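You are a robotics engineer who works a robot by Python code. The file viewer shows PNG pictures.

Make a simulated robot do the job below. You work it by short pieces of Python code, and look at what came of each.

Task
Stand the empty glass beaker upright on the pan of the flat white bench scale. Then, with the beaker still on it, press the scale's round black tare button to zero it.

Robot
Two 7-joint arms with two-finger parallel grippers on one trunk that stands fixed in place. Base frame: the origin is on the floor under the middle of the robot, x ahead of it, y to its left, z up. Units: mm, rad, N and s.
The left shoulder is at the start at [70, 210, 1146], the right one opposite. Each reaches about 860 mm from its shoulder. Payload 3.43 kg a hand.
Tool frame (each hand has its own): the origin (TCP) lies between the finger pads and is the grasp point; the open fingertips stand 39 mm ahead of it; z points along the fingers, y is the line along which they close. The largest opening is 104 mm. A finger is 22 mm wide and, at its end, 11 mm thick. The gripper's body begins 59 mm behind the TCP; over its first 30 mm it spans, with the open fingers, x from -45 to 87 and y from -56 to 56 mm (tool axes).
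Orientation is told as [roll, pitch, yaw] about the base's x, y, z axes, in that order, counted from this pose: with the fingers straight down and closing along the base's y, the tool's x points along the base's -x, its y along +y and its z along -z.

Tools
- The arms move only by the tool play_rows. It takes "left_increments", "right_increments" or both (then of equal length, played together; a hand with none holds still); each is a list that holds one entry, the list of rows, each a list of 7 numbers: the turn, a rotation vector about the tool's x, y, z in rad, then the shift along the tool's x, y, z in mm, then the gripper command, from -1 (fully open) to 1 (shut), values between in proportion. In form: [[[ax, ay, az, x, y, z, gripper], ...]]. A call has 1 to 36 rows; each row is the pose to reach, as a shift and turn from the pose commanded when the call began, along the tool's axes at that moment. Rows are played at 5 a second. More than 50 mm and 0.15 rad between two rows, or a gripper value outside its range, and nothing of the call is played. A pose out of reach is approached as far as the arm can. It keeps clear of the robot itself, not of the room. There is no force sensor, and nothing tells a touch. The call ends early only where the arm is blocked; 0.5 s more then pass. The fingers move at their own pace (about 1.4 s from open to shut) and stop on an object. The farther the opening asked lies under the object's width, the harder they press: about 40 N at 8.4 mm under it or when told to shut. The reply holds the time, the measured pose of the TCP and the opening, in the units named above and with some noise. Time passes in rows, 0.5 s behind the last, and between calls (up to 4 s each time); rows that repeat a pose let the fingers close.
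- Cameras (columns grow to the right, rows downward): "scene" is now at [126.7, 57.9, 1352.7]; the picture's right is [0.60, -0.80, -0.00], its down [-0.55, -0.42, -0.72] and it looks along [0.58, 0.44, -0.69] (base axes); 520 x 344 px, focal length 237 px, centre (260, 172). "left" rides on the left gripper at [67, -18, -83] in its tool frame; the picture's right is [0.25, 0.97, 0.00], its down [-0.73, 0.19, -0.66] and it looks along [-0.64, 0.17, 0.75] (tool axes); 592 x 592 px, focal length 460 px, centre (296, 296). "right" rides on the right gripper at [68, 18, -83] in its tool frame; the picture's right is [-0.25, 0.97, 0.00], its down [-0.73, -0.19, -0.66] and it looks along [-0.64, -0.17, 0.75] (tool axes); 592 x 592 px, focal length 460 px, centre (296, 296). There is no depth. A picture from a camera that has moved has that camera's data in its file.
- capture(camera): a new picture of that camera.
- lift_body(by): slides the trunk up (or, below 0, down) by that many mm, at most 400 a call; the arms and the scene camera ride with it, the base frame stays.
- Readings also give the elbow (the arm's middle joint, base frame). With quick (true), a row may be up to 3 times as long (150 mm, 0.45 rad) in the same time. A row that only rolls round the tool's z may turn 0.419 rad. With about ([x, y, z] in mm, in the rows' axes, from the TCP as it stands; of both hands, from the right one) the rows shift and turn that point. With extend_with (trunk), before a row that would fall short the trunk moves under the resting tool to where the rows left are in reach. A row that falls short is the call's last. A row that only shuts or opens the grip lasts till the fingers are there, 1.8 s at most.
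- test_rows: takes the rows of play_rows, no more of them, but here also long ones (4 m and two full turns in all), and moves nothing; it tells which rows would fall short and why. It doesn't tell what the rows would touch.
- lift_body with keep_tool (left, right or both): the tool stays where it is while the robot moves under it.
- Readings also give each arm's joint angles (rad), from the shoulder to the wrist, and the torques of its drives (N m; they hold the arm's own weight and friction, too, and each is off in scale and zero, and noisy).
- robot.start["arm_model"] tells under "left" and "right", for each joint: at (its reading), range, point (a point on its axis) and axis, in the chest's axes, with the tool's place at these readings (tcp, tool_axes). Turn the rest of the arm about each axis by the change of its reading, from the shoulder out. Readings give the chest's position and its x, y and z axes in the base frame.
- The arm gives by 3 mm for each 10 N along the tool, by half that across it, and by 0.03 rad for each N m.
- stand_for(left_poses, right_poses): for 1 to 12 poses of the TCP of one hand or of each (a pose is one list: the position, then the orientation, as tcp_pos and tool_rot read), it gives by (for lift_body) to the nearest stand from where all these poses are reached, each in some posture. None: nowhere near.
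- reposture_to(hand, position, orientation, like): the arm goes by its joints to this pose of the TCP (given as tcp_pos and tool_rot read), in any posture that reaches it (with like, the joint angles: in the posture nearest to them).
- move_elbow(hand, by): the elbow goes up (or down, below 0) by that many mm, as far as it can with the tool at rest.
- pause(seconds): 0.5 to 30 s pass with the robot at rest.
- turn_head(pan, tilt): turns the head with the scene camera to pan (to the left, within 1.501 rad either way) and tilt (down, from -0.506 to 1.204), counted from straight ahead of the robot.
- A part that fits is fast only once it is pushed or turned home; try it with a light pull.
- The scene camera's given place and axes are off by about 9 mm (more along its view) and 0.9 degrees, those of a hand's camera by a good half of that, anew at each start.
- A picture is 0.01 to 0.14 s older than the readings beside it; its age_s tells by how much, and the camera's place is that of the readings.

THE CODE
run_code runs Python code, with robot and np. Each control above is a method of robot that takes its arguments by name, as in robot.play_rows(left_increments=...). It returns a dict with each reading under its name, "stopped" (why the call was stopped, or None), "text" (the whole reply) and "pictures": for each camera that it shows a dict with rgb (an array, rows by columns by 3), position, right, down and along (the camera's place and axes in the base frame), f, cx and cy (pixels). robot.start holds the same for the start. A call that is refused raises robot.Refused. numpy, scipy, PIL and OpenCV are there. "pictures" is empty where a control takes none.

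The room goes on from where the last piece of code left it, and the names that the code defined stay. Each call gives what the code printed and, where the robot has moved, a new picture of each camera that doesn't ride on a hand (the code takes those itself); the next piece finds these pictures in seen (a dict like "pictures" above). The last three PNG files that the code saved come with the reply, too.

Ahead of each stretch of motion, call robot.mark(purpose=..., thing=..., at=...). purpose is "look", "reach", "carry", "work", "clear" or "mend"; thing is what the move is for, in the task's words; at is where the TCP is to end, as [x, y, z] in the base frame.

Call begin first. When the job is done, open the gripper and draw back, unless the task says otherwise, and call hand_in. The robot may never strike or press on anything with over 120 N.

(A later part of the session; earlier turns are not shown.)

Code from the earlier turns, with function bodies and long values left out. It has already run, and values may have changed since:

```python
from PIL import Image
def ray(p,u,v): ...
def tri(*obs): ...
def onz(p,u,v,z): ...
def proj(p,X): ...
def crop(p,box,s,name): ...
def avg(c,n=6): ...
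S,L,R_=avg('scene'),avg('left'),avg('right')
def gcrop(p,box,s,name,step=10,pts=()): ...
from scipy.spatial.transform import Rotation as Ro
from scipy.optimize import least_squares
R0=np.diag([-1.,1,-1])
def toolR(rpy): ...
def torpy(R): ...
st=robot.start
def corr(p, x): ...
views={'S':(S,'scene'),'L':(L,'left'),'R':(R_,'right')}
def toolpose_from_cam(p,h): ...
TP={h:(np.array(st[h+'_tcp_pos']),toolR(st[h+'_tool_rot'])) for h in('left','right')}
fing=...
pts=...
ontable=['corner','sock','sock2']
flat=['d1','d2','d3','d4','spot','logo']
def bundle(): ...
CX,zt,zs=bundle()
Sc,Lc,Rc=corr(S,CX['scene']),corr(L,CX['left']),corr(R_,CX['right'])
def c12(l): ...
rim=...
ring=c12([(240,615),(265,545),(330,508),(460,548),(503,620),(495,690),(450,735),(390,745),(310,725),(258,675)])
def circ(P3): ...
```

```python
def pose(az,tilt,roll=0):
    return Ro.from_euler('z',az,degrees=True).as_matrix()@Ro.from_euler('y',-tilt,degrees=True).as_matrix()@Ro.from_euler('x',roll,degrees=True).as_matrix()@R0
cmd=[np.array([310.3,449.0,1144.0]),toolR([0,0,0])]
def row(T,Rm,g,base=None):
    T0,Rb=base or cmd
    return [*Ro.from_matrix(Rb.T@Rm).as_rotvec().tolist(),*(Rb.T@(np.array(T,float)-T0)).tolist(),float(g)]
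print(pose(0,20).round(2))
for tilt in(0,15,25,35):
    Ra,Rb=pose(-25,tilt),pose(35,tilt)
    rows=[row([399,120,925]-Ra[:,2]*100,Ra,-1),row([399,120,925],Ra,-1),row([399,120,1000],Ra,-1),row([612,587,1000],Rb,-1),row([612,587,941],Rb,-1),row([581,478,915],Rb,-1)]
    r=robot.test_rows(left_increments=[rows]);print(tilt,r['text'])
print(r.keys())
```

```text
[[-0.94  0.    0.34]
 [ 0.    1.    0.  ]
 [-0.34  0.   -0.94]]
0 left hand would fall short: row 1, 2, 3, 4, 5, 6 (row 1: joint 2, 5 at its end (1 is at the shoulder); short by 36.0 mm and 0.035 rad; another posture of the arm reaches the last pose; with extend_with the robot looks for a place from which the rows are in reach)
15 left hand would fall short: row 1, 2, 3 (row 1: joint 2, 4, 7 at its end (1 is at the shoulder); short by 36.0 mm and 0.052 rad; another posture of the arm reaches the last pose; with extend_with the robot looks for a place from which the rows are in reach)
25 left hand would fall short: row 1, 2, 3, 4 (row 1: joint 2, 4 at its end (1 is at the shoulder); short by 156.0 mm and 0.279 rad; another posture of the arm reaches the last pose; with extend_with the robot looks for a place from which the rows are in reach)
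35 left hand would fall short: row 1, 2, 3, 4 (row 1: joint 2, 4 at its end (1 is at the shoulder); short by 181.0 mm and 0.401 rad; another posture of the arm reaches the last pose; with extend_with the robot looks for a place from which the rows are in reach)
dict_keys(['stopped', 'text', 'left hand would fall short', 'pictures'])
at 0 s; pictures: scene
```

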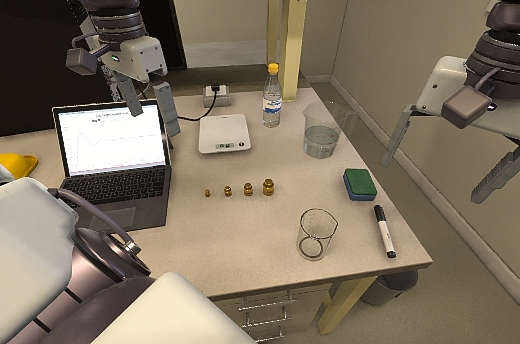

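```python
AM=robot.start['arm_model']
CH=np.array(robot.start['chest position']);CA=np.array(robot.start['chest axes']).T
def fk(q,h='left',dz=0,full=False):
    m=AM[h];Rm=np.eye(3);t=np.zeros(3);P_=[];A_=[]
    for i in range(7):
        a=np.array(m['axis'][i]);a=a/np.linalg.norm(a);p=np.array(m['point'][i])
        P_.append(Rm@p+t);A_.append(Rm@a)
        Ri=Ro.from_rotvec(a*(q[i]-m['at'][i])).as_matrix()
        t=t+Rm@(p-Ri@p);Rm=Rm@Ri
    T=CH+CA@(Rm@np.array(m['tcp'])+t)+[0,0,dz];Rt=CA@Rm@np.array(m['tool_axes']).T
    if full: return T,Rt,np.array([CH+CA@p+[0,0,dz] for p in P_]),np.array([CA@a for a in A_])
    return T,Rt
q0=np.array(AM['left']['at']);rg=np.array(AM['left']['range'])
print(fk(q0))
def ik(T,Rm,qi,dz=0,it=150,center=0.0):
    q=qi.copy()
    for k in range(it):
        Tc,Rc_,P_,A_=fk(q,dz=dz,full=True)
        e=np.r_[(np.array(T)-Tc)/300,Ro.from_matrix(Rm@Rc_.T).as_rotvec()]
        J=np.vstack([np.cross(A_,Tc-P_).T/300,A_.T])
        u=(q-rg.mean(1))/((rg[:,1]-rg[:,0])/2)
        g=-center*u**5
        Jp=J.T@np.linalg.inv(J@J.T+1e-4*np.eye(6))
        dq=Jp@e+(np.eye(7)-Jp@J)@g
        n=np.abs(dq).max()
        if n>0.3:dq*=0.3/n
        q=np.clip(q+dq,rg[:,0]+0.02,rg[:,1]-0.02)
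        if n<1e-3:break
    Tc,Rc_,P_,_=fk(q,dz=dz,full=True)
    return q,np.linalg.norm(T-Tc),np.linalg.norm(Ro.from_matrix(Rm@Rc_.T).as_rotvec()),P_
def marg(q): return np.minimum(q-rg[:,0],rg[:,1]-q).min()
rng=np.random.default_rng(0)
for name,T,Rm in[('grasp',[399,120,925],pose(-25,25)),('pregrasp',[380,130,1010],pose(-25,25)),('place',[612,587,941],pose(35,25)),('above',[612,587,1000],pose(35,25))]:
    sols=[]
    for k in range(25):
        q,e,er,P_=ik(np.array(T),Rm,rng.uniform(rg[:,0],rg[:,1]) if k else q0,center=0.2)
        if e<2 and er<0.01 and not any(np.abs(q-s).max()<0.3 for s in sols):
            sols.append(q);print(name,k,q.round(2),round(marg(q),2),'elbow',P_[3].round(0))
```

```text
(array([ 306.82973,  446.42626, 1147.58153]), array([[-1.00001168e+00, -8.92980000e-04,  1.69896000e-03],
       [-9.07920000e-04,  1.00000448e+00,  8.01760000e-04],
       [-1.69910000e-03,  8.01350000e-04, -1.00001656e+00]]))
place 0 [-1.08  2.29  0.56  1.07 -0.84  0.24  2.48] 0.08 elbow [ 299.  466. 1241.]
place 1 [ 1.69  0.96 -1.6   0.87 -1.28 -0.2   2.05] 0.19 elbow [ 296.  484. 1172.]
place 5 [ 0.94  0.52  0.16  1.11  0.69 -1.74 -0.53] 0.27 elbow [335. 389. 990.]
place 13 [ 0.9   0.5   0.29  1.18  0.25 -1.74 -0.18] 0.27 elbow [328. 389. 978.]
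place 19 [ 0.89  0.49  0.4   1.19 -0.11 -1.74  0.09] 0.27 elbow [327. 389. 976.]
place 23 [ 0.92  0.5   0.49  1.15 -0.5  -1.74  0.39] 0.27 elbow [329. 393. 984.]
above 0 [-0.97  2.32  0.56  1.02 -0.96  0.31  2.42] 0.18 elbow [ 294.  459. 1269.]
above 3 [ 1.01  0.53  0.33  1.19 -0.06 -1.84  0.05] 0.16 elbow [ 341.  397. 1009.]
above 12 [ 1.84  0.26  1.68  0.9   1.22  0.08 -2.18] 0.24 elbow [ 394.  331. 1233.]
above 14 [ 1.02  0.56  0.15  1.16  0.44 -1.85 -0.31] 0.16 elbow [ 340.  403. 1015.]
above 18 [ 1.86  0.92 -1.74  0.81 -1.35 -0.12  2.04] 0.11 elbow [ 301.  474. 1211.]
above 21 [ 1.03  0.51  0.44  1.16 -0.4  -1.85  0.29] 0.16 elbow [ 344.  396. 1014.]
at 0 s; pictures: none, as the robot has not moved
```

```python
import time
def rod(a,t):
    K=np.array([[0,-a[2],a[1]],[a[2],0,-a[0]],[-a[1],a[0],0]]);return np.eye(3)+np.sin(t)*K+(1-np.cos(t))*K@K
_m={h:([np.array(a)/np.linalg.norm(a) for a in AM[h]['axis']],[np.array(p) for p in AM[h]['point']],AM[h]['at'],np.array(AM[h]['tcp']),np.array(AM[h]['tool_axes']).T) for h in AM}
def fk(q,h='left',dz=0,full=False):
    ax,pt,at,tcp,ta=_m[h];Rm=np.eye(3);t=np.zeros(3);P_=[];A_=[]
    for i in range(7):
        P_.append(Rm@pt[i]+t);A_.append(Rm@ax[i])
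        Ri=rod(ax[i],q[i]-at[i]);t=t+Rm@(pt[i]-Ri@pt[i]);Rm=Rm@Ri
    o=CH+[0,0,dz]
    T=o+CA@(Rm@tcp+t);Rt=CA@Rm@ta
    if full: return T,Rt,np.array(P_)@CA.T+o,np.array(A_)@CA.T
    return T,Rt
t0=time.time()
for dz in(0,100,200):
  for tilt in(10,20):
    out=[]
    for az in(-75,-50,-25,0,25):
        q,e,er,P_=ik(np.array([399,120,925]),pose(az,tilt),q0,dz=dz,center=0.2,it=60)
        out.append(f'{az}:{e:.0f},{er:.2f} {q.round(1)}')
    print(dz,tilt,*out,sep='\n   ')
    q,e,er,P_=ik(np.array([612,587,945]),pose(35,tilt),q0,dz=dz,center=0.2,it=60);print('   place',round(e),round(er,2),q.round(2))
print(time.time()-t0)
```

```text
0
   10
   -75:15,0.09 [-1.   2.5  1.   2.3 -0.9  0.1  2. ]
   -50:21,0.11 [-1.   2.5  1.   2.3 -0.9  0.   2.5]
   -25:31,0.17 [-1.   2.5  1.   2.4 -1.  -0.   3. ]
   0:45,0.31 [-1.   2.5  1.   2.4 -1.  -0.1  3. ]
   25:59,0.74 [-1.   2.5  1.   2.4 -1.1 -0.1  3. ]
   place 45 0.08 [-1.13  2.52  0.19  0.66 -0.69  0.91  2.57]
0
   20
   -75:0,0.00 [-1.   2.5  0.8  2.3 -0.6  0.   1.9]
   -50:6,0.03 [-1.   2.5  0.9  2.4 -0.7 -0.2  2.4]
   -25:30,0.12 [-1.   2.5  0.9  2.5 -0.9 -0.3  3. ]
   0:70,0.34 [-1.   2.5  0.9  2.5 -1.  -0.3  3. ]
   25:94,0.77 [-1.   2.5  0.9  2.5 -1.1 -0.3  3. ]
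   place 0 0.0 [-1.11  2.36  0.52  0.93 -0.88  0.43  2.45]
100
   10
   -75:59,0.18 [-1.1  2.5  0.8  2.2 -0.7 -0.2  1.9]
   -50:66,0.21 [-1.1  2.5  0.8  2.3 -0.8 -0.3  2.4]
   -25:78,0.26 [-1.1  2.5  0.8  2.3 -0.9 -0.3  2.9]
   0:97,0.23 [-1.1  2.5  0.9  2.3 -1.  -0.3  3. ]
   25:115,0.65 [-1.1  2.5  0.9  2.3 -1.1 -0.3  3. ]
   place 136 0.23 [-1.13  2.45  0.31  0.74 -0.59  0.73  2.63]
100
   20
   -75:38,0.09 [-1.1  2.5  0.7  2.3 -0.5 -0.2  1.7]
   -50:52,0.14 [-1.1  2.5  0.7  2.3 -0.6 -0.4  2.2]
   -25:79,0.26 [-1.1  2.5  0.8  2.4 -0.8 -0.6  2.9]
   0:117,0.30 [-1.1  2.5  0.8  2.5 -1.  -0.6  3. ]
   25:141,0.74 [-1.1  2.5  0.7  2.5 -1.1 -0.5  3. ]
   place 94 0.15 [-1.13  2.35  0.45  0.97 -0.63  0.36  2.6 ]
200
   10
   -75:162,0.36 [-1.1  2.5  0.6  2.1 -0.5 -0.3  1.7]
   -50:169,0.38 [-1.1  2.5  0.6  2.2 -0.6 -0.4  2.2]
   -25:180,0.42 [-1.1  2.5  0.7  2.2 -0.7 -0.5  2.8]
   0:205,0.36 [-1.1  2.5  0.8  2.3 -0.9 -0.5  3. ]
   25:224,0.64 [-1.1  2.5  0.8  2.2 -1.1 -0.4  3. ]
   place 239 0.38 [-1.13  2.4   0.36  0.8  -0.45  0.59  2.7 ]
200
   20
   -75:154,0.31 [-1.1  2.5  0.5  2.1 -0.2 -0.3  1.6]
   -50:168,0.34 [-1.1  2.5  0.5  2.2 -0.3 -0.6  2. ]
   -25:190,0.42 [-1.1  2.5  0.6  2.3 -0.5 -0.8  2.7]
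   0:230,0.43 [-1.1  2.5  0.7  2.4 -1.1 -0.8  3. ]
   25:245,0.74 [-1.1  2.5  0.7  2.3 -1.2 -0.6  3. ]
   place 210 0.33 [-1.13  2.34  0.4   0.99 -0.41  0.27  2.71]
1.9115386009216309
at 0 s; pictures: none, as the robot has not moved
```

```python
for name,T,Rm in[('grasp',[399,120,925],pose(-55,22)),('pre',np.array([399,120,925])-pose(-55,22)[:,2]*100,pose(-55,22)),('grasp2',[399,120,925],pose(-70,22))]:
    sols=[]
    for k in range(40):
        q,e,er,P_=ik(np.array(T),Rm,rng.uniform(rg[:,0],rg[:,1]) if k else q0,center=0.2)
        if e<2 and er<0.01 and not any(np.abs(q-s).max()<0.3 for s in sols):
            sols.append(q);print(name,k,q.round(2),round(marg(q),2),'elbow',P_[3].round(0))
for az in(-55,-65,-75):
  for tilt in(20,25):
    Ra,Rb=pose(az,tilt),pose(35,tilt)
    G=np.array([399,120,928.])
    rows=[row(G-Ra[:,2]*110,Ra,-1),row(G,Ra,-1),row([399,120,1000],Ra,-1),row([612,587,1000],Rb,-1),row([612,587,944],Rb,-1),row([581,478,912],Rb,-1)]
    r=robot.test_rows(left_increments=[rows]);print(az,tilt,r['text'])
```

```text
grasp 0 [-0.96  2.55  0.83  2.43 -0.68 -0.18  2.27] 0.02 elbow [ 333.  391. 1306.]
grasp 5 [ 1.88  0.73 -1.83  2.44 -1.08 -0.15  2.3 ] 0.07 elbow [ 344.  424. 1225.]
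grasp2 0 [-0.95  2.51  0.8   2.37 -0.61 -0.05  1.94] 0.05 elbow [ 327.  401. 1303.]
grasp2 1 [ 1.81  0.78 -1.75  2.38 -1.09 -0.03  1.95] 0.13 elbow [ 337.  439. 1205.]
-55 20 every row is in reach
-55 25 left hand would fall short: row 1, 2 (row 1: joint 2, 4 at its end (1 is at the shoulder); short by 70.0 mm and 0.244 rad; another posture of the arm reaches the last pose; with extend_with the robot looks for a place from which the rows are in reach)
-65 20 every row is in reach
-65 25 every row is in reach
-75 20 every row is in reach
-75 25 every row is in reach
at 0 s; pictures: scene
```

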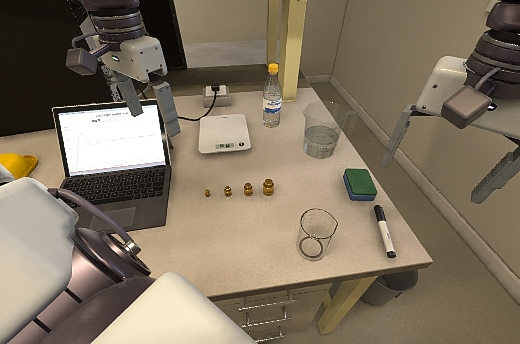

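```python
from scipy.spatial.transform import Slerp
def ease(n): return (1-np.cos(np.pi*np.arange(1,n+1)/n))/2
def seg(T0,Ra,T1,Rb,n,g0,g1=None):
    sl=Slerp([0,1],Ro.from_matrix([Ra,Rb]));g1=g0 if g1 is None else g1
    return [(np.array(T0)+(np.array(T1)-T0)*s,sl(min(s,1)).as_matrix(),g0+(g1-g0)*s) for s in ease(n)]
last=None
def play(W,test=False):
    global cmd,last
    rows=[row(*w) for w in W]
    if test:
        print(robot.test_rows(left_increments=[rows])['text']);return
    r=robot.play_rows(left_increments=[rows]);last=r
    cmd=[np.array(W[-1][0],float),W[-1][1]]
    print('stopped',r['stopped'],'t',r['time_s']);print('cmd',cmd[0].round(1),torpy(cmd[1]).round(3))
    for k in('left_tcp_pos','left_tool_rot','left_grip_width','left_joint angles','left_joint torques','left_elbow','chest position','right_tcp_pos'):print(k,r.get(k))
    return r
Ra=pose(-65,22);G=np.array([399,120,928.]);Pre=G-Ra[:,2]*110
W=seg(cmd[0],cmd[1],Pre,Ra,15,-1)
t=robot.test_rows(left_increments=[[row(*w) for w in W]])['text'];print(t)
if 'every row is in reach' in t:
    robot.mark(purpose='reach',thing='empty glass beaker',at=Pre.round(0).tolist())
    r=play(W);print(r['text'])
    L2=avg('left');S2=avg('scene')
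    Image.fromarray(L2['rgb']).resize((1184,1184),Image.BICUBIC).save('l.png')
```

```text
every row is in reach
stopped None t 4.0
cmd [ 381.6  157.3 1030. ] [ 0.    -0.384 -1.134]
left_tcp_pos [380.8, 155.0, 1031.0]
left_tool_rot [0.001, -0.383, -1.132]
left_grip_width 103.7
left_joint angles [-0.503, 2.417, 0.714, 2.452, -0.623, 0.269, 2.089]
left_joint torques [11.2, 6.1, 4.86, -2.05, 0.88, -0.19, -0.12]
left_elbow [223.1, 431.6, 1379.3]
chest position [3.6, 0.3, 1144.9]
right_tcp_pos [445.8, 1.9, 1151.8]
time_s: 4.0
left_tcp_pos: [380.8, 155.0, 1031.0]
left_tool_rot: [0.001, -0.383, -1.132]
left_grip_width: 103.7
left_joint angles: [-0.503, 2.417, 0.714, 2.452, -0.623, 0.269, 2.089]
left_joint torques: [11.2, 6.1, 4.86, -2.05, 0.88, -0.19, -0.12]
left_elbow: [223.1, 431.6, 1379.3]
right_tcp_pos: [445.8, 1.9, 1151.8]
right_tool_rot: [-0.001, 0.002, 0.001]
right_grip_width: 104.0
right_joint angles: [2.384, 0.077, -1.777, 1.555, -1.461, 0.81, 3.007]
right_joint torques: [18.82, 3.84, 7.35, -6.0, 0.02, 0.17, -0.14]
right_elbow: [320.3, -209.0, 1398.2]
left joints allow a turn about the tool's z of: [5.061, -0.873]
trunk travel left (down, up): [-641.0, 299.0]
chest position: [3.6, 0.3, 1144.9]
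chest axes: [[1.0, 0.0, -0.0032], [0.0, 1.0, -0.0011], [0.0032, 0.0011, 1.0]]
head pan, tilt: [0.649, 0.759]
at 4 s; pictures: scene, l.png
```

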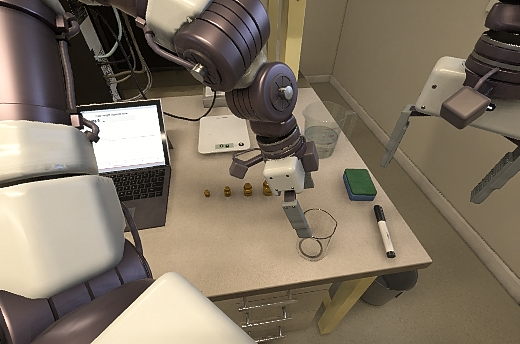

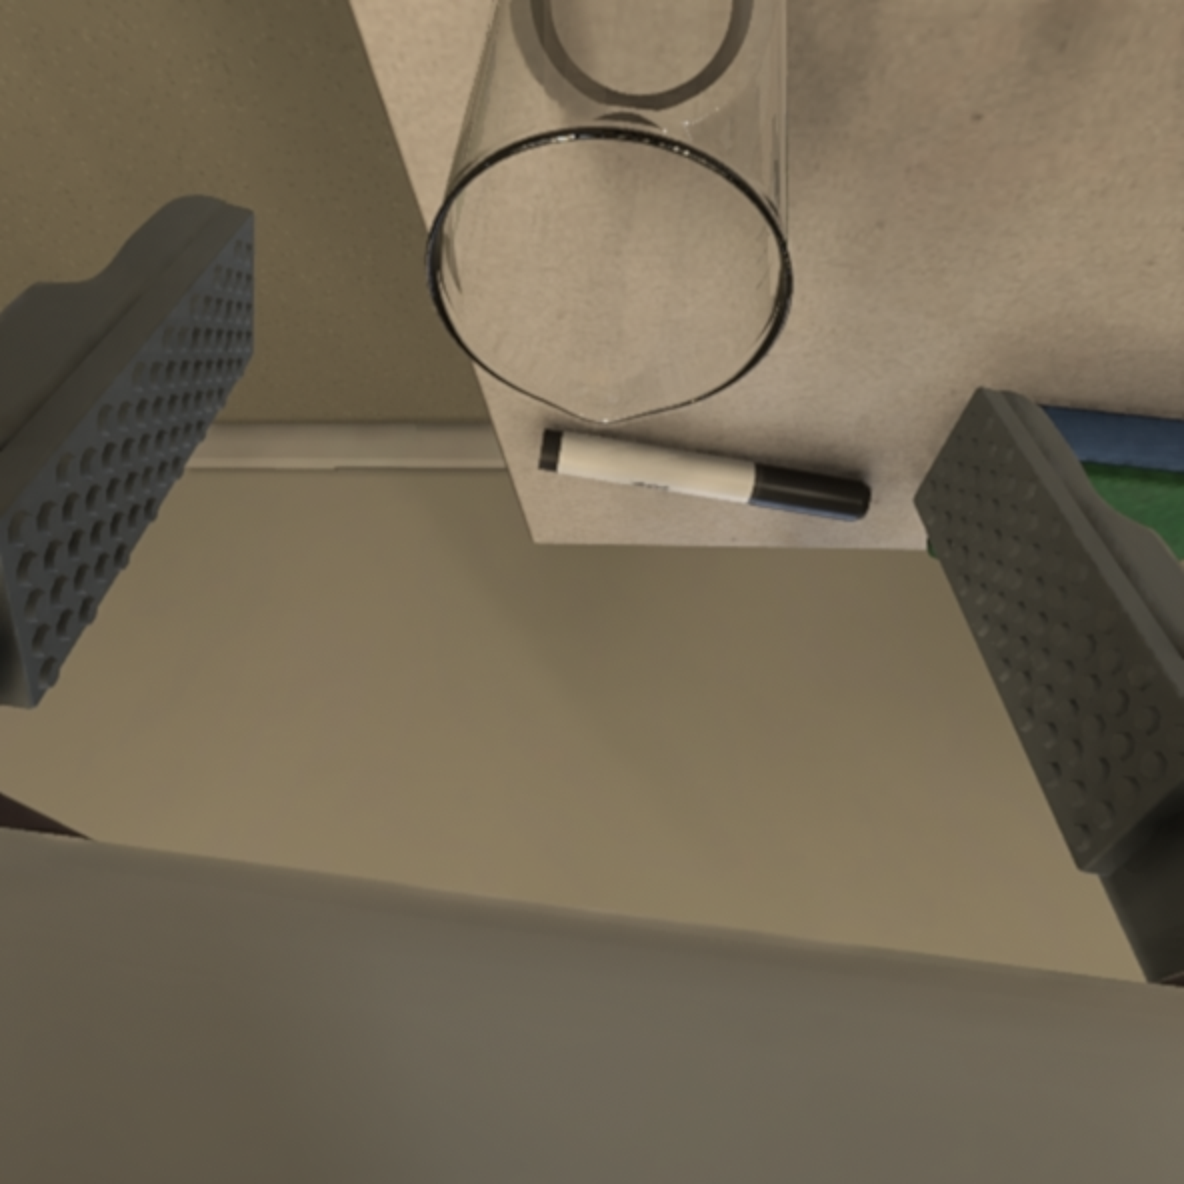

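```python
views['L2']=(L2,'left')
pts['corner']['L2']=(267,271.5);pts['mlogo']['L2']=(325.5,243)
CX,zt,zs=bundle()
Sc,Lc,Rc,L2c=corr(S,CX['scene']),corr(L,CX['left']),corr(R_,CX['right']),corr(L2,CX['left'])
h2=lambda l:[(a/2,b/2) for a,b in l]
rim2=h2([(432,265),(443,212),(480,168),(540,140),(600,132),(660,141),(720,167),(770,218),(787,275),(773,330),(740,372),(447,320),(475,360)])
ring2=h2([(540,10),(555,55),(595,90),(645,101),(695,85),(730,45),(742,5)])
for z in(zt,zt+2,zt+5):print('ring',z,circ(np.array([onz(Sc,*q,z) for q in ring])),circ(np.array([onz(L2c,*q,z) for q in ring2])))
for z in(945,950,955,960):
    print(z,circ(np.array([onz(Sc,*q,z) for q in rim])),circ(np.array([onz(L2c,*q,z) for q in rim2])))
print('spout',tri((Sc,280+692/12,195+340/12),(L2c,302,211)))
gcrop(L2,(200,0,410,225),5,'a.png')
```

```text
cost 21.153858253009687 56
[[-4.640e-01  6.516e+00 -8.000e+00 -7.000e-03  2.000e-03  7.000e-03]
 [-4.605e+00  4.352e+00  4.561e+00  0.000e+00 -3.000e-03  4.000e-03]
 [-1.900e-02 -2.390e-01  7.640e-01 -0.000e+00 -2.000e-03  5.000e-03]] [-3.000e-01  1.000e-01 -1.000e-01 -1.000e-01  3.000e-01  3.000e-01
  8.609e+02  8.751e+02] [3.7 3.3]
button [580.4 477.6 875.6] [4.1 2.3 4.4]
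d1 [528.5 545.4 875.1] [2.8 2.4 3.3]
d2 [571.2 503.8 875.1] [3.1 2.3 3.3]
d3 [553.9 486.8 875.1] [3.  2.1 3.3]
d4 [511.8 529.  875.1] [2.7 2.3 3.3]
spot [559.2 601.8 875.1] [3.2 2.9 3.3]
logo [665.3 642.7 875.1] [4.2 3.6 3.3]
w1 [369.2 420.6 875.2] [2.  1.5 3.5]
w2 [405.8 378.9 881. ] [2.1 1.4 3.3]
scr [369.3 598.1 873. ] [2.5 3.6 5.4]
sock [694.1 776.1 860.9] [4.  4.7 3.8]
sock2 [767.9 700.  860.9] [4.5 4.1 3.8]
corner [ 525.9 -104.8  860.9] [2.4 2.6 3.6]
mlogo [517.   -7.6 879. ] [2.1 1.8 3. ]
sp1 [579.6  99.6 890.5] [5.  1.9 6.8]
sp2 [621.5  52.6 882.7] [6.9 1.8 8.4]
sp3 [689.9 102.9 888.9] [10.3  2.5 10.1]
[ 0.1 -0.5 -0.8  1.1  0.3 -0.8  0.1  0.6 -0.1 -0.8 -0.2  1.5 -0.1 -0.8
  0.5  0.2 -0.2  0.3  0.4  0.2 -0.7 -0.1 -0.2 -0.4 -0.2  0.   0.9  0.7
 -0.   0.1 -0.   0.1  0.2  0.6  0.1  0.2 -0.  -0.  -0.   0.  -0.1 -0.6
 -0.1 -0.2 -0.3 -0.1 -0.2  0.1  0.2 -0.   0.1 -0.1  0.4 -0.1  0.2 -0.2
 -0.1  0.1 -0.   0.  -0.1  0.1 -0.   0.   0.1 -0.   0.  -0.  -0.1 -0.
 -0.  -0.  -0.  -0.  -0.  -0.   0.1 -0.6 -0.3 -0.1  0.  -0.3 -0.2  0.6
  0.2  0.1  0.1  0.2 -0.4 -0.6 -0.4 -0.1  0.3  0.3  0.2  0.   0.2  0.4
  0.2  0.1  0.  -0.  -0.   0.  -0.  -0.  -0.   0.   0. ]
ring 860.8838435408381 (array([398.1, 120.7]), np.float64(24.6), np.float64(0.26)) (array([398. , 119.9]), np.float64(24.1), np.float64(0.13))
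ring 862.8838435408381 (array([397. , 120.4]), np.float64(24.5), np.float64(0.24)) (array([397.4, 120.8]), np.float64(23.9), np.float64(0.15))
ring 865.8838435408381 (array([395.3, 120. ]), np.float64(24.3), np.float64(0.26)) (array([396.4, 122.3]), np.float64(23.6), np.float64(0.11))
945 (array([405.8, 121.4]), np.float64(35.5), np.float64(0.62)) (array([403.3, 112.2]), np.float64(36.3), np.float64(0.42))
950 (array([402.3, 120.6]), np.float64(35.1), np.float64(0.6)) (array([400.6, 116.3]), np.float64(35.1), np.float64(0.4))
955 (array([398.8, 119.7]), np.float64(34.7), np.float64(0.6)) (array([397.8, 120.4]), np.float64(33.8), np.float64(0.38))
960 (array([395.3, 118.9]), np.float64(34.2), np.float64(0.6)) (array([395. , 124.5]), np.float64(32.5), np.float64(0.37))
spout (array([422. ,  89.5, 954.3]), [0.3, 0.3])
at 4 s; pictures: a.png
```

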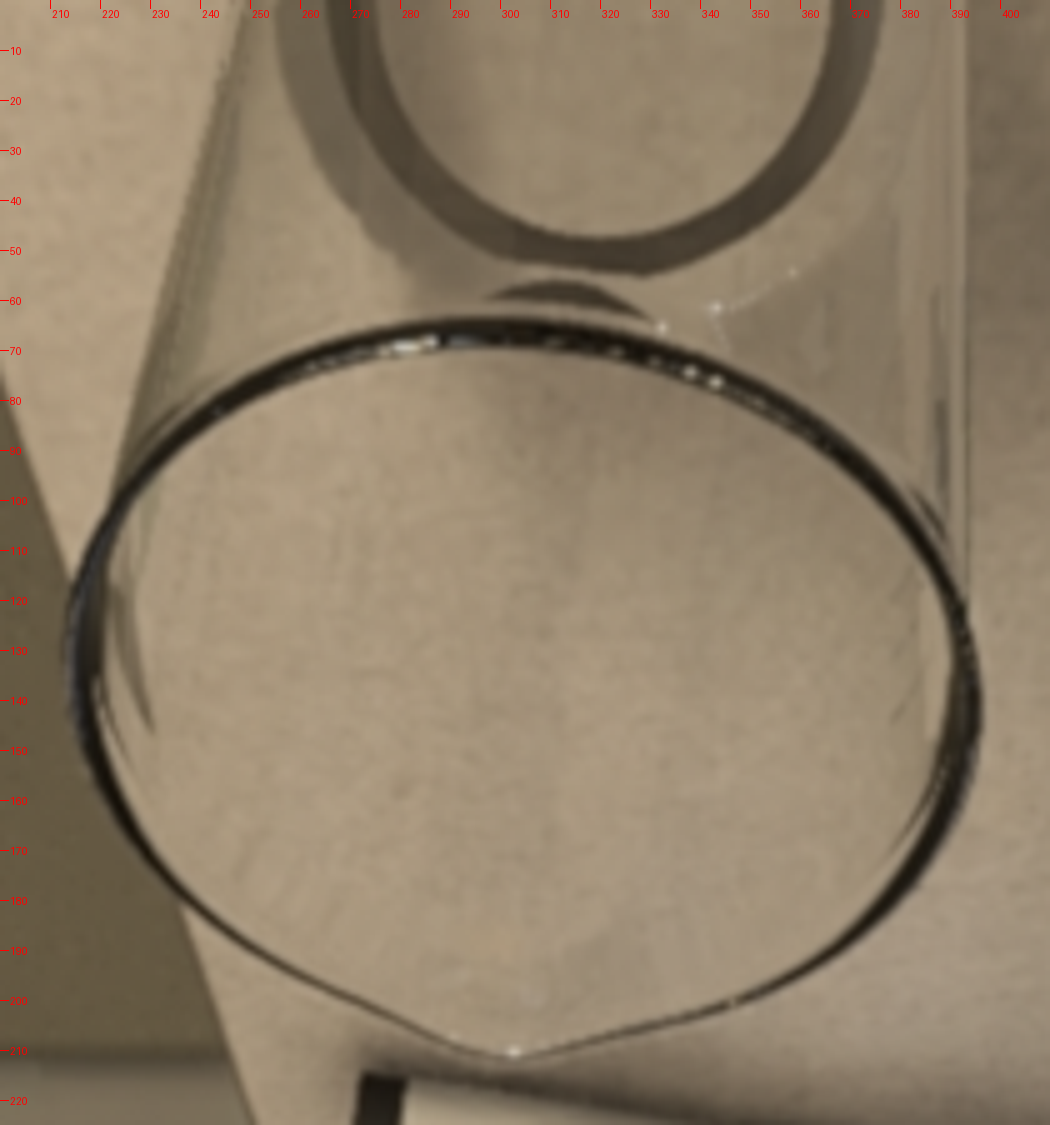

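```python
gw=lambda w:1-2*w/104
G=np.array([398.5,121.8,927.])
robot.mark(purpose='reach',thing='empty glass beaker',at=G.round(0).tolist())
W=seg(cmd[0],cmd[1],G,Ra,8,-1,gw(94))+[(G,Ra,gw(61.5))]
t=robot.test_rows(left_increments=[[row(*w) for w in W]])['text'];print(t)
if 'every row is in reach' in t:
    r=play(W);rG=r
    L3=avg('left');S3=avg('scene')
    Image.fromarray(L3['rgb']).resize((1184,1184),Image.BICUBIC).save('l.png')
    gcrop(S3,(240,150,380,290),7,'a.png')
```

```text
every row is in reach
stopped None t 7.1
cmd [398.5 121.8 927. ] [ 0.    -0.384 -1.134]
left_tcp_pos [396.1, 120.6, 928.6]
left_tool_rot [0.002, -0.381, -1.135]
left_grip_width 69.1
left_joint angles [-0.908, 2.541, 0.777, 2.417, -0.602, -0.087, 2.065]
left_joint torques [13.48, 2.61, 4.53, 0.66, 0.85, -0.01, -0.03]
left_elbow [324.4, 392.1, 1314.0]
chest position [4.0, 1.0, 1145.3]
right_tcp_pos [445.9, 2.0, 1151.9]
at 7 s; pictures: scene, l.png, a.png
```

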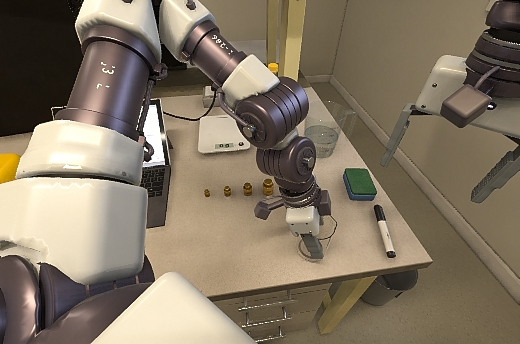

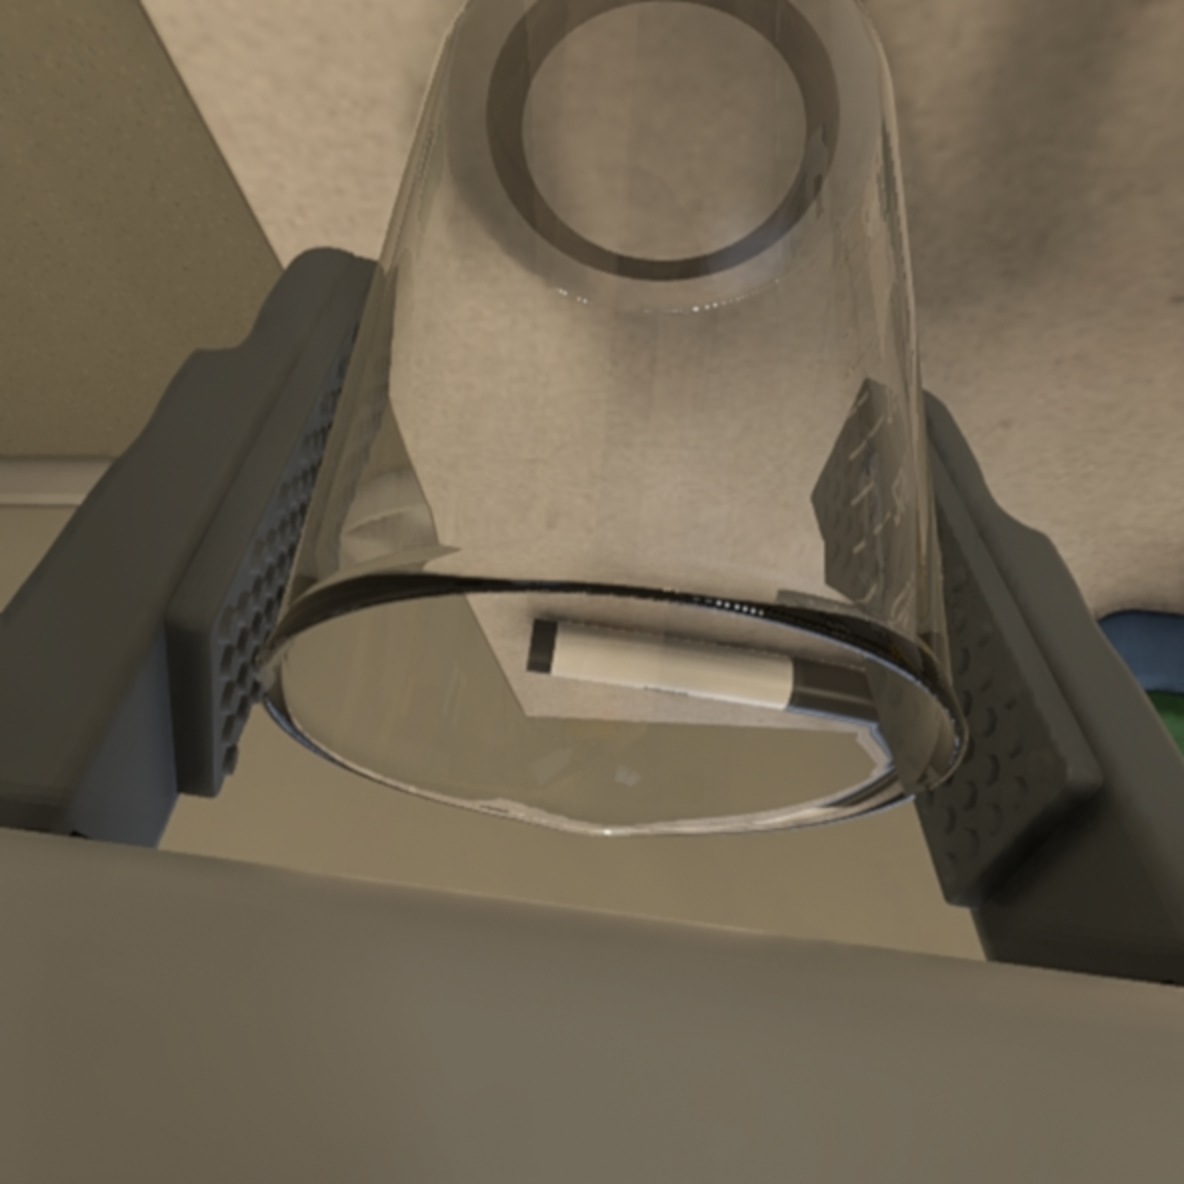

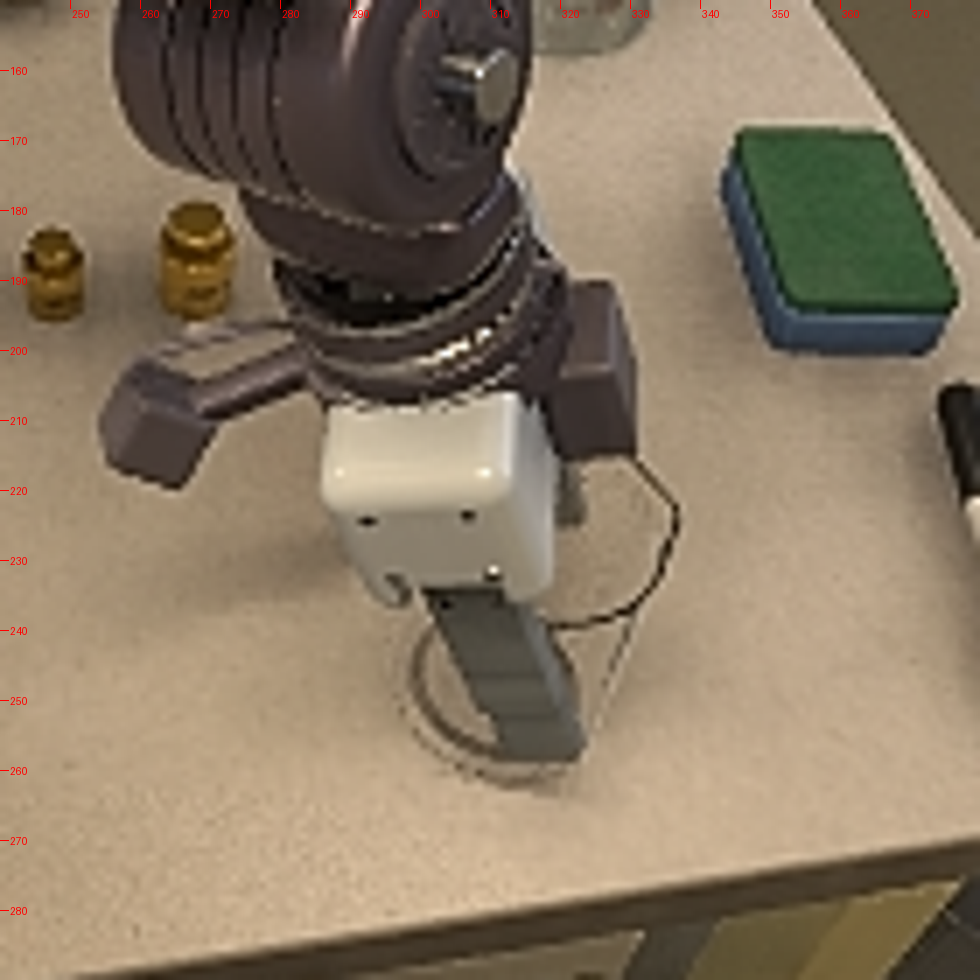

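```python
def sm(t): t=np.clip(t,0,1);return (1-np.cos(np.pi*t))/2
gh=gw(61.5);AZ=30
Hov=np.array([612,587,972.]);N=26;W=[]
for i in range(1,N+1):
    s=sm((i-2)/(N-3))
    xy=G[:2]+(Hov[:2]-G[:2])*s
    z=G[2]+(1010-G[2])*sm(i/8)+(Hov[2]-1010)*sm((i-18)/8)
    W.append((np.r_[xy,z],pose(-65+(AZ+65)*s,22),gh))
t=robot.test_rows(left_increments=[[row(*w) for w in W]])['text'];print(t)
if 'every row is in reach' in t:
    robot.mark(purpose='carry',thing='empty glass beaker',at=Hov.tolist())
    r=play(W);rH=r
    L4=avg('left');S4=avg('scene')
    Image.fromarray(L4['rgb']).resize((1184,1184),Image.BICUBIC).save('l.png')
    gcrop(S4,(160,50,300,190),7,'a.png')
```

```text
every row is in reach
stopped None t 13.2
cmd [612. 587. 972.] [-0.    -0.384  0.524]
left_tcp_pos [611.0, 584.7, 973.4]
left_tool_rot [-0.002, -0.386, 0.53]
left_grip_width 69.1
left_joint angles [-0.99, 2.316, 0.503, 1.04, -0.888, 0.374, 2.381]
left_joint torques [19.14, 8.51, 4.94, -3.14, 0.65, -0.4, -0.02]
left_elbow [296.1, 462.6, 1261.1]
chest position [5.2, 2.5, 1147.3]
right_tcp_pos [446.0, 2.2, 1152.0]
at 13 s; pictures: scene, l.png, a.png
```

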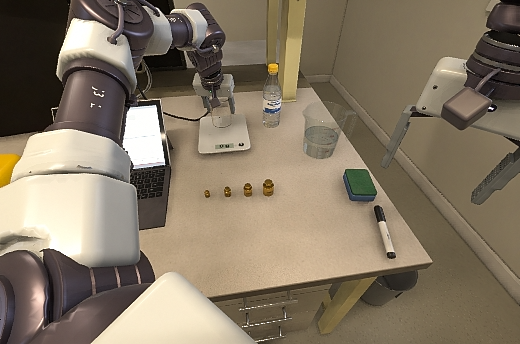

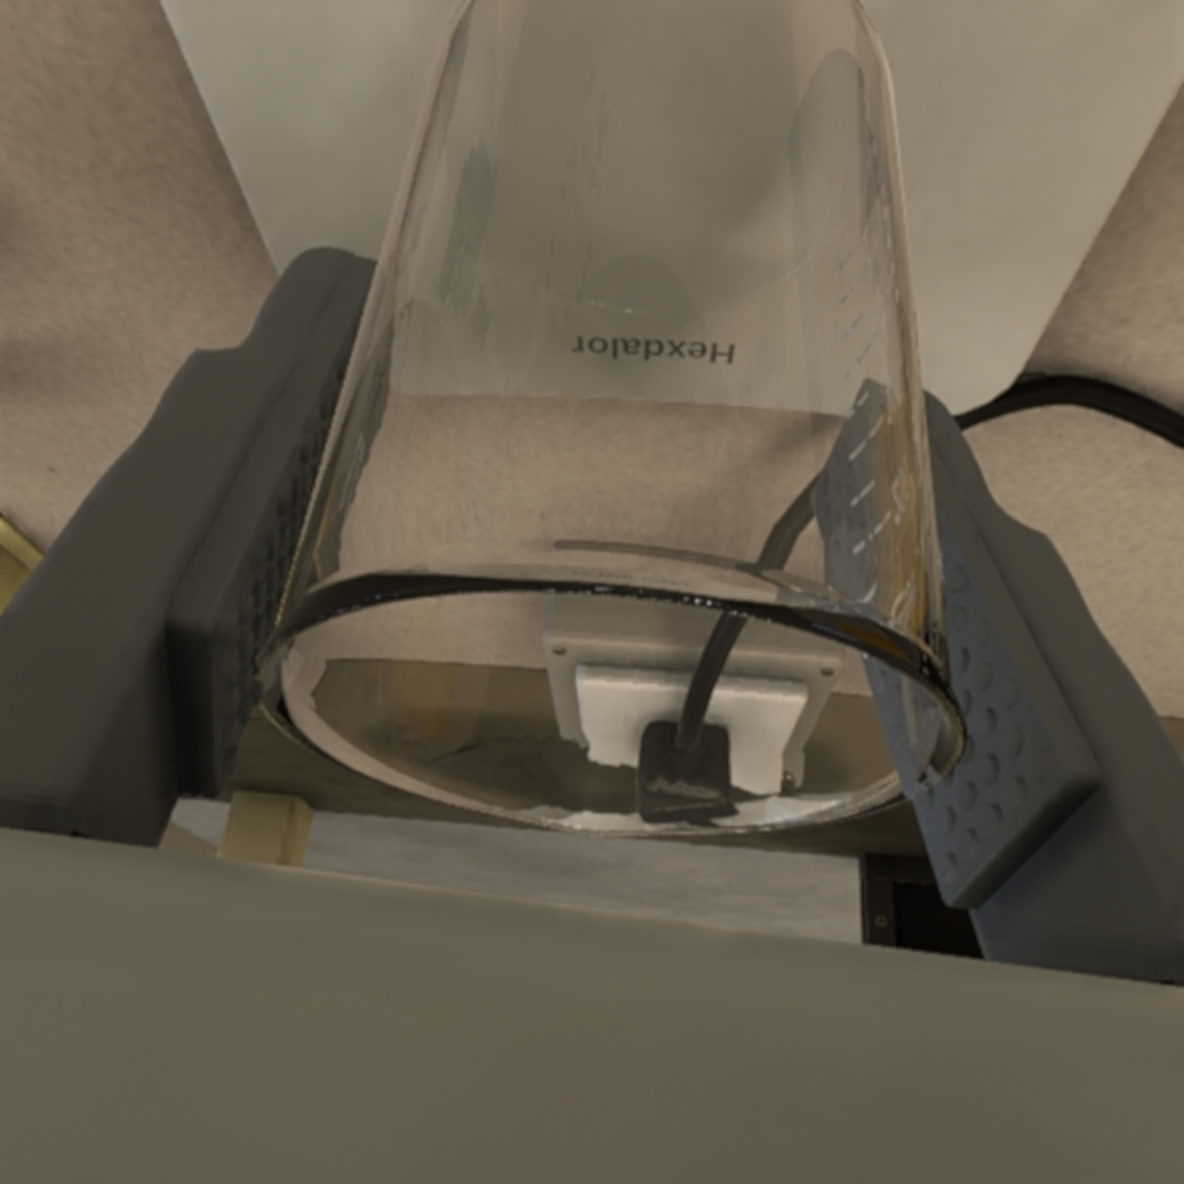

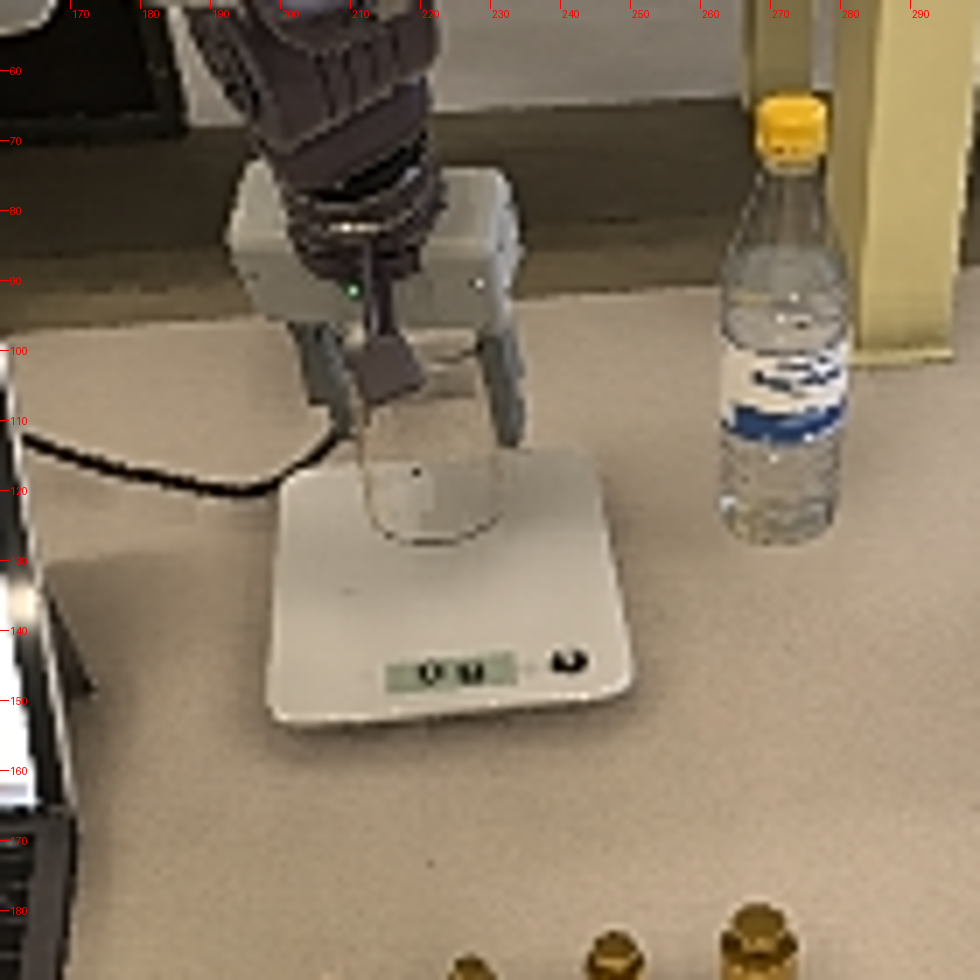

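```python
views['L3']=(L3,'left');views['L4']=(L4,'left')
pts['corner']['L3']=(263.5,357.5);pts['mlogo']['L3']=(333,345)
pts['logo']['L4']=(326.8,174.5)
pts['screw1']={'L':(400,458.3),'L4':(280,325.3)};pts['screw2']={'L':(469.8,438.3),'L4':(413.5,336)}
CX,zt,zs=bundle()
Sc,Lc,Rc=corr(S,CX['scene']),corr(L,CX['left']),corr(R_,CX['right'])
L2c,L3c,L4c=[corr(p,CX['left']) for p in(L2,L3,L4)]
ring3=h2([(505,110),(520,50),(575,5),(770,25),(810,75),(822,130),(800,200),(745,250),(665,270),(590,250),(530,195)])
for z in(858,861,864,867):print('ring',z,circ(np.array([onz(Sc,*q,z) for q in ring])),circ(np.array([onz(L2c,*q,z) for q in ring2])),circ(np.array([onz(L3c,*q,z) for q in ring3])))
# scale side edges in two views
e4=dict(r=h2([(162,0),(277,272)]),l=h2([(1184,80),(1025,368)]),b=h2([(430,395),(800,412)]))
e1=dict(r=[(240,326),(318,408.5)],l=[(382,255),(445,364)],b=[(338,412.5),(440,378.3)])
ux=np.array([np.cos(np.radians(45.5)),np.sin(np.radians(45.5))]);uy=np.array([-ux[1],ux[0]])
for z in(871,875,879):
    print(z,[(k,[round(float(onz(Lc,*q,z)[:2]@(ux if k=='b' else uy)),1) for q in e1[k]],[round(float(onz(L4c,*q,z)[:2]@(ux if k=='b' else uy)),1) for q in e4[k]]) for k in e4])
```

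```text
cost 32.558373262124036 64
[[-2.016e+00  5.440e+00 -8.492e+00 -1.000e-02  5.000e-03  9.000e-03]
 [-3.154e+00  5.016e+00  4.568e+00  3.000e-03 -1.000e-02  4.000e-03]
 [ 8.300e-02 -1.440e-01  7.920e-01  2.000e-03 -6.000e-03  2.000e-03]] [-1.000e-01  5.000e-01 -0.000e+00 -3.000e-01 -2.000e-01  2.000e-01
  8.600e+02  8.748e+02] [2.1 2.7]
button [580.1 475.5 875.6] [3.8 1.9 4.1]
d1 [528.5 543.5 874.8] [2.2 2.  2.8]
d2 [571.2 501.8 874.8] [2.5 1.8 2.8]
d3 [553.9 485.  874.8] [2.4 1.7 2.8]
d4 [511.9 527.2 874.8] [2.1 1.9 2.8]
spot [559.2 599.5 874.8] [2.5 2.3 2.8]
logo [664.2 638.5 874.8] [2.3 2.2 2.8]
w1 [368.9 419.5 875.4] [1.6 1.3 3.4]
w2 [405.3 377.7 881.4] [1.8 1.2 3.2]
scr [369.6 596.8 872.9] [2.1 3.2 5.2]
sock [694.  772.4 860. ] [3.  3.1 2.3]
sock2 [767.7 696.4 860. ] [3.4 2.8 2.3]
corner [ 525.5 -106.5  860. ] [1.7 1.9 1.9]
mlogo [515.8  -9.3 878.2] [1.5 1.4 1.6]
sp1 [578.1  97.9 890.8] [4.5 1.7 6. ]
sp2 [619.6  51.  883.4] [6.2 1.5 7.4]
sp3 [686.5 100.7 890.5] [9.2 2.2 8.8]
screw1 [768.2 704.7 900.6] [6.6 5.4 4.1]
screw2 [712.6 780.1 894.1] [2.9 4.3 2.7]
[-0.1 -0.7 -0.9  0.9  0.2 -0.6  0.1  0.6 -0.1 -0.7 -0.1  1.6 -0.  -0.9
  0.6  0.2 -0.5  0.2  0.1  0.1 -0.8 -0.2 -0.3 -0.4 -0.4 -0.1  0.9  0.7
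  0.  -0.   0.  -0.   0.2  0.5  0.2  0.1  0.  -0.1  0.  -0.   0.  -0.6
 -0.1 -0.3 -0.3 -0.1 -0.1  0.   0.2 -0.1  0.1 -0.1  0.5  0.2 -0.6 -0.6
  0.2  0.4 -0.   0.  -0.   0.  -0.   0.  -0.   0.   0.1 -0.   0.  -0.
 -0.   0.1 -0.   0.   0.   0.   0.  -0.   0.1 -0.9 -0.1  0.2  0.5 -0.2
 -0.9 -0.3 -0.1  1.1 -0.3 -0.3 -1.  -0.1  1.5  0.5 -0.4 -0.5 -0.3 -0.1
  0.2  0.3  0.2  0.   0.2  0.4  0.2  0.1  0.2 -0.4 -0.1  0.2 -0.1  1.
  0.2 -0.5 -0.  -0.   0.   0.  -0.  -0.  -0.   0.   0. ]
ring 858 (array([398.7, 120.3]), np.float64(24.7), np.float64(0.27)) (array([398.8, 118.5]), np.float64(24.5), np.float64(0.13)) (array([399.2, 115.9]), np.float64(24.0), np.float64(0.46))
ring 861 (array([397. , 119.9]), np.float64(24.6), np.float64(0.27)) (array([397.8, 119.9]), np.float64(24.1), np.float64(0.14)) (array([397.9, 117.7]), np.float64(23.4), np.float64(0.44))
ring 864 (array([395.3, 119.5]), np.float64(24.4), np.float64(0.25)) (array([396.9, 121.4]), np.float64(23.9), np.float64(0.13)) (array([396.5, 119.5]), np.float64(22.8), np.float64(0.43))
ring 867 (array([393.6, 119.1]), np.float64(24.2), np.float64(0.27)) (array([395.9, 122.8]), np.float64(23.5), np.float64(0.15)) (array([395.2, 121.2]), np.float64(22.3), np.float64(0.42))
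871 [('r', [-112.0, -113.5], [-112.5, -113.3]), ('l', [59.2, 57.1], [60.4, 60.3]), ('b', [944.7, 946.4], [946.3, 945.5])]
875 [('r', [-109.4, -110.9], [-110.0, -110.9]), ('l', [59.9, 58.0], [58.3, 58.3]), ('b', [939.5, 941.2], [941.5, 940.5])]
879 [('r', [-106.8, -108.2], [-107.7, -108.5]), ('l', [60.6, 58.7], [56.2, 56.2]), ('b', [934.4, 935.9], [936.5, 935.7])]
at 13 s; pictures: none, as the robot has not moved
```

```python
Rb=pose(AZ,22);Pl=np.array([612,587,940.5])
robot.mark(purpose='carry',thing='empty glass beaker',at=Pl.tolist())
r=play(seg(cmd[0],cmd[1],Pl,Rb,6,gh))
L5=avg('left');S5=avg('scene')
Image.fromarray(L5['rgb']).resize((1184,1184),Image.BICUBIC).save('l.png')
gcrop(S5,(185,85,265,165),12,'a.png')
```

```text
stopped None t 14.7
cmd [612.  587.  940.5] [ 0.    -0.384  0.524]
left_tcp_pos [610.6, 583.4, 948.3]
left_tool_rot [0.001, -0.386, 0.526]
left_grip_width 69.1
left_joint angles [-1.047, 2.302, 0.518, 1.049, -0.845, 0.34, 2.4]
left_joint torques [14.44, 7.89, 3.78, -1.42, 0.56, 0.42, -0.04]
left_elbow [300.0, 463.4, 1250.4]
chest position [3.6, 0.0, 1147.2]
right_tcp_pos [443.8, 1.0, 1153.7]
at 15 s; pictures: scene, l.png, a.png
```

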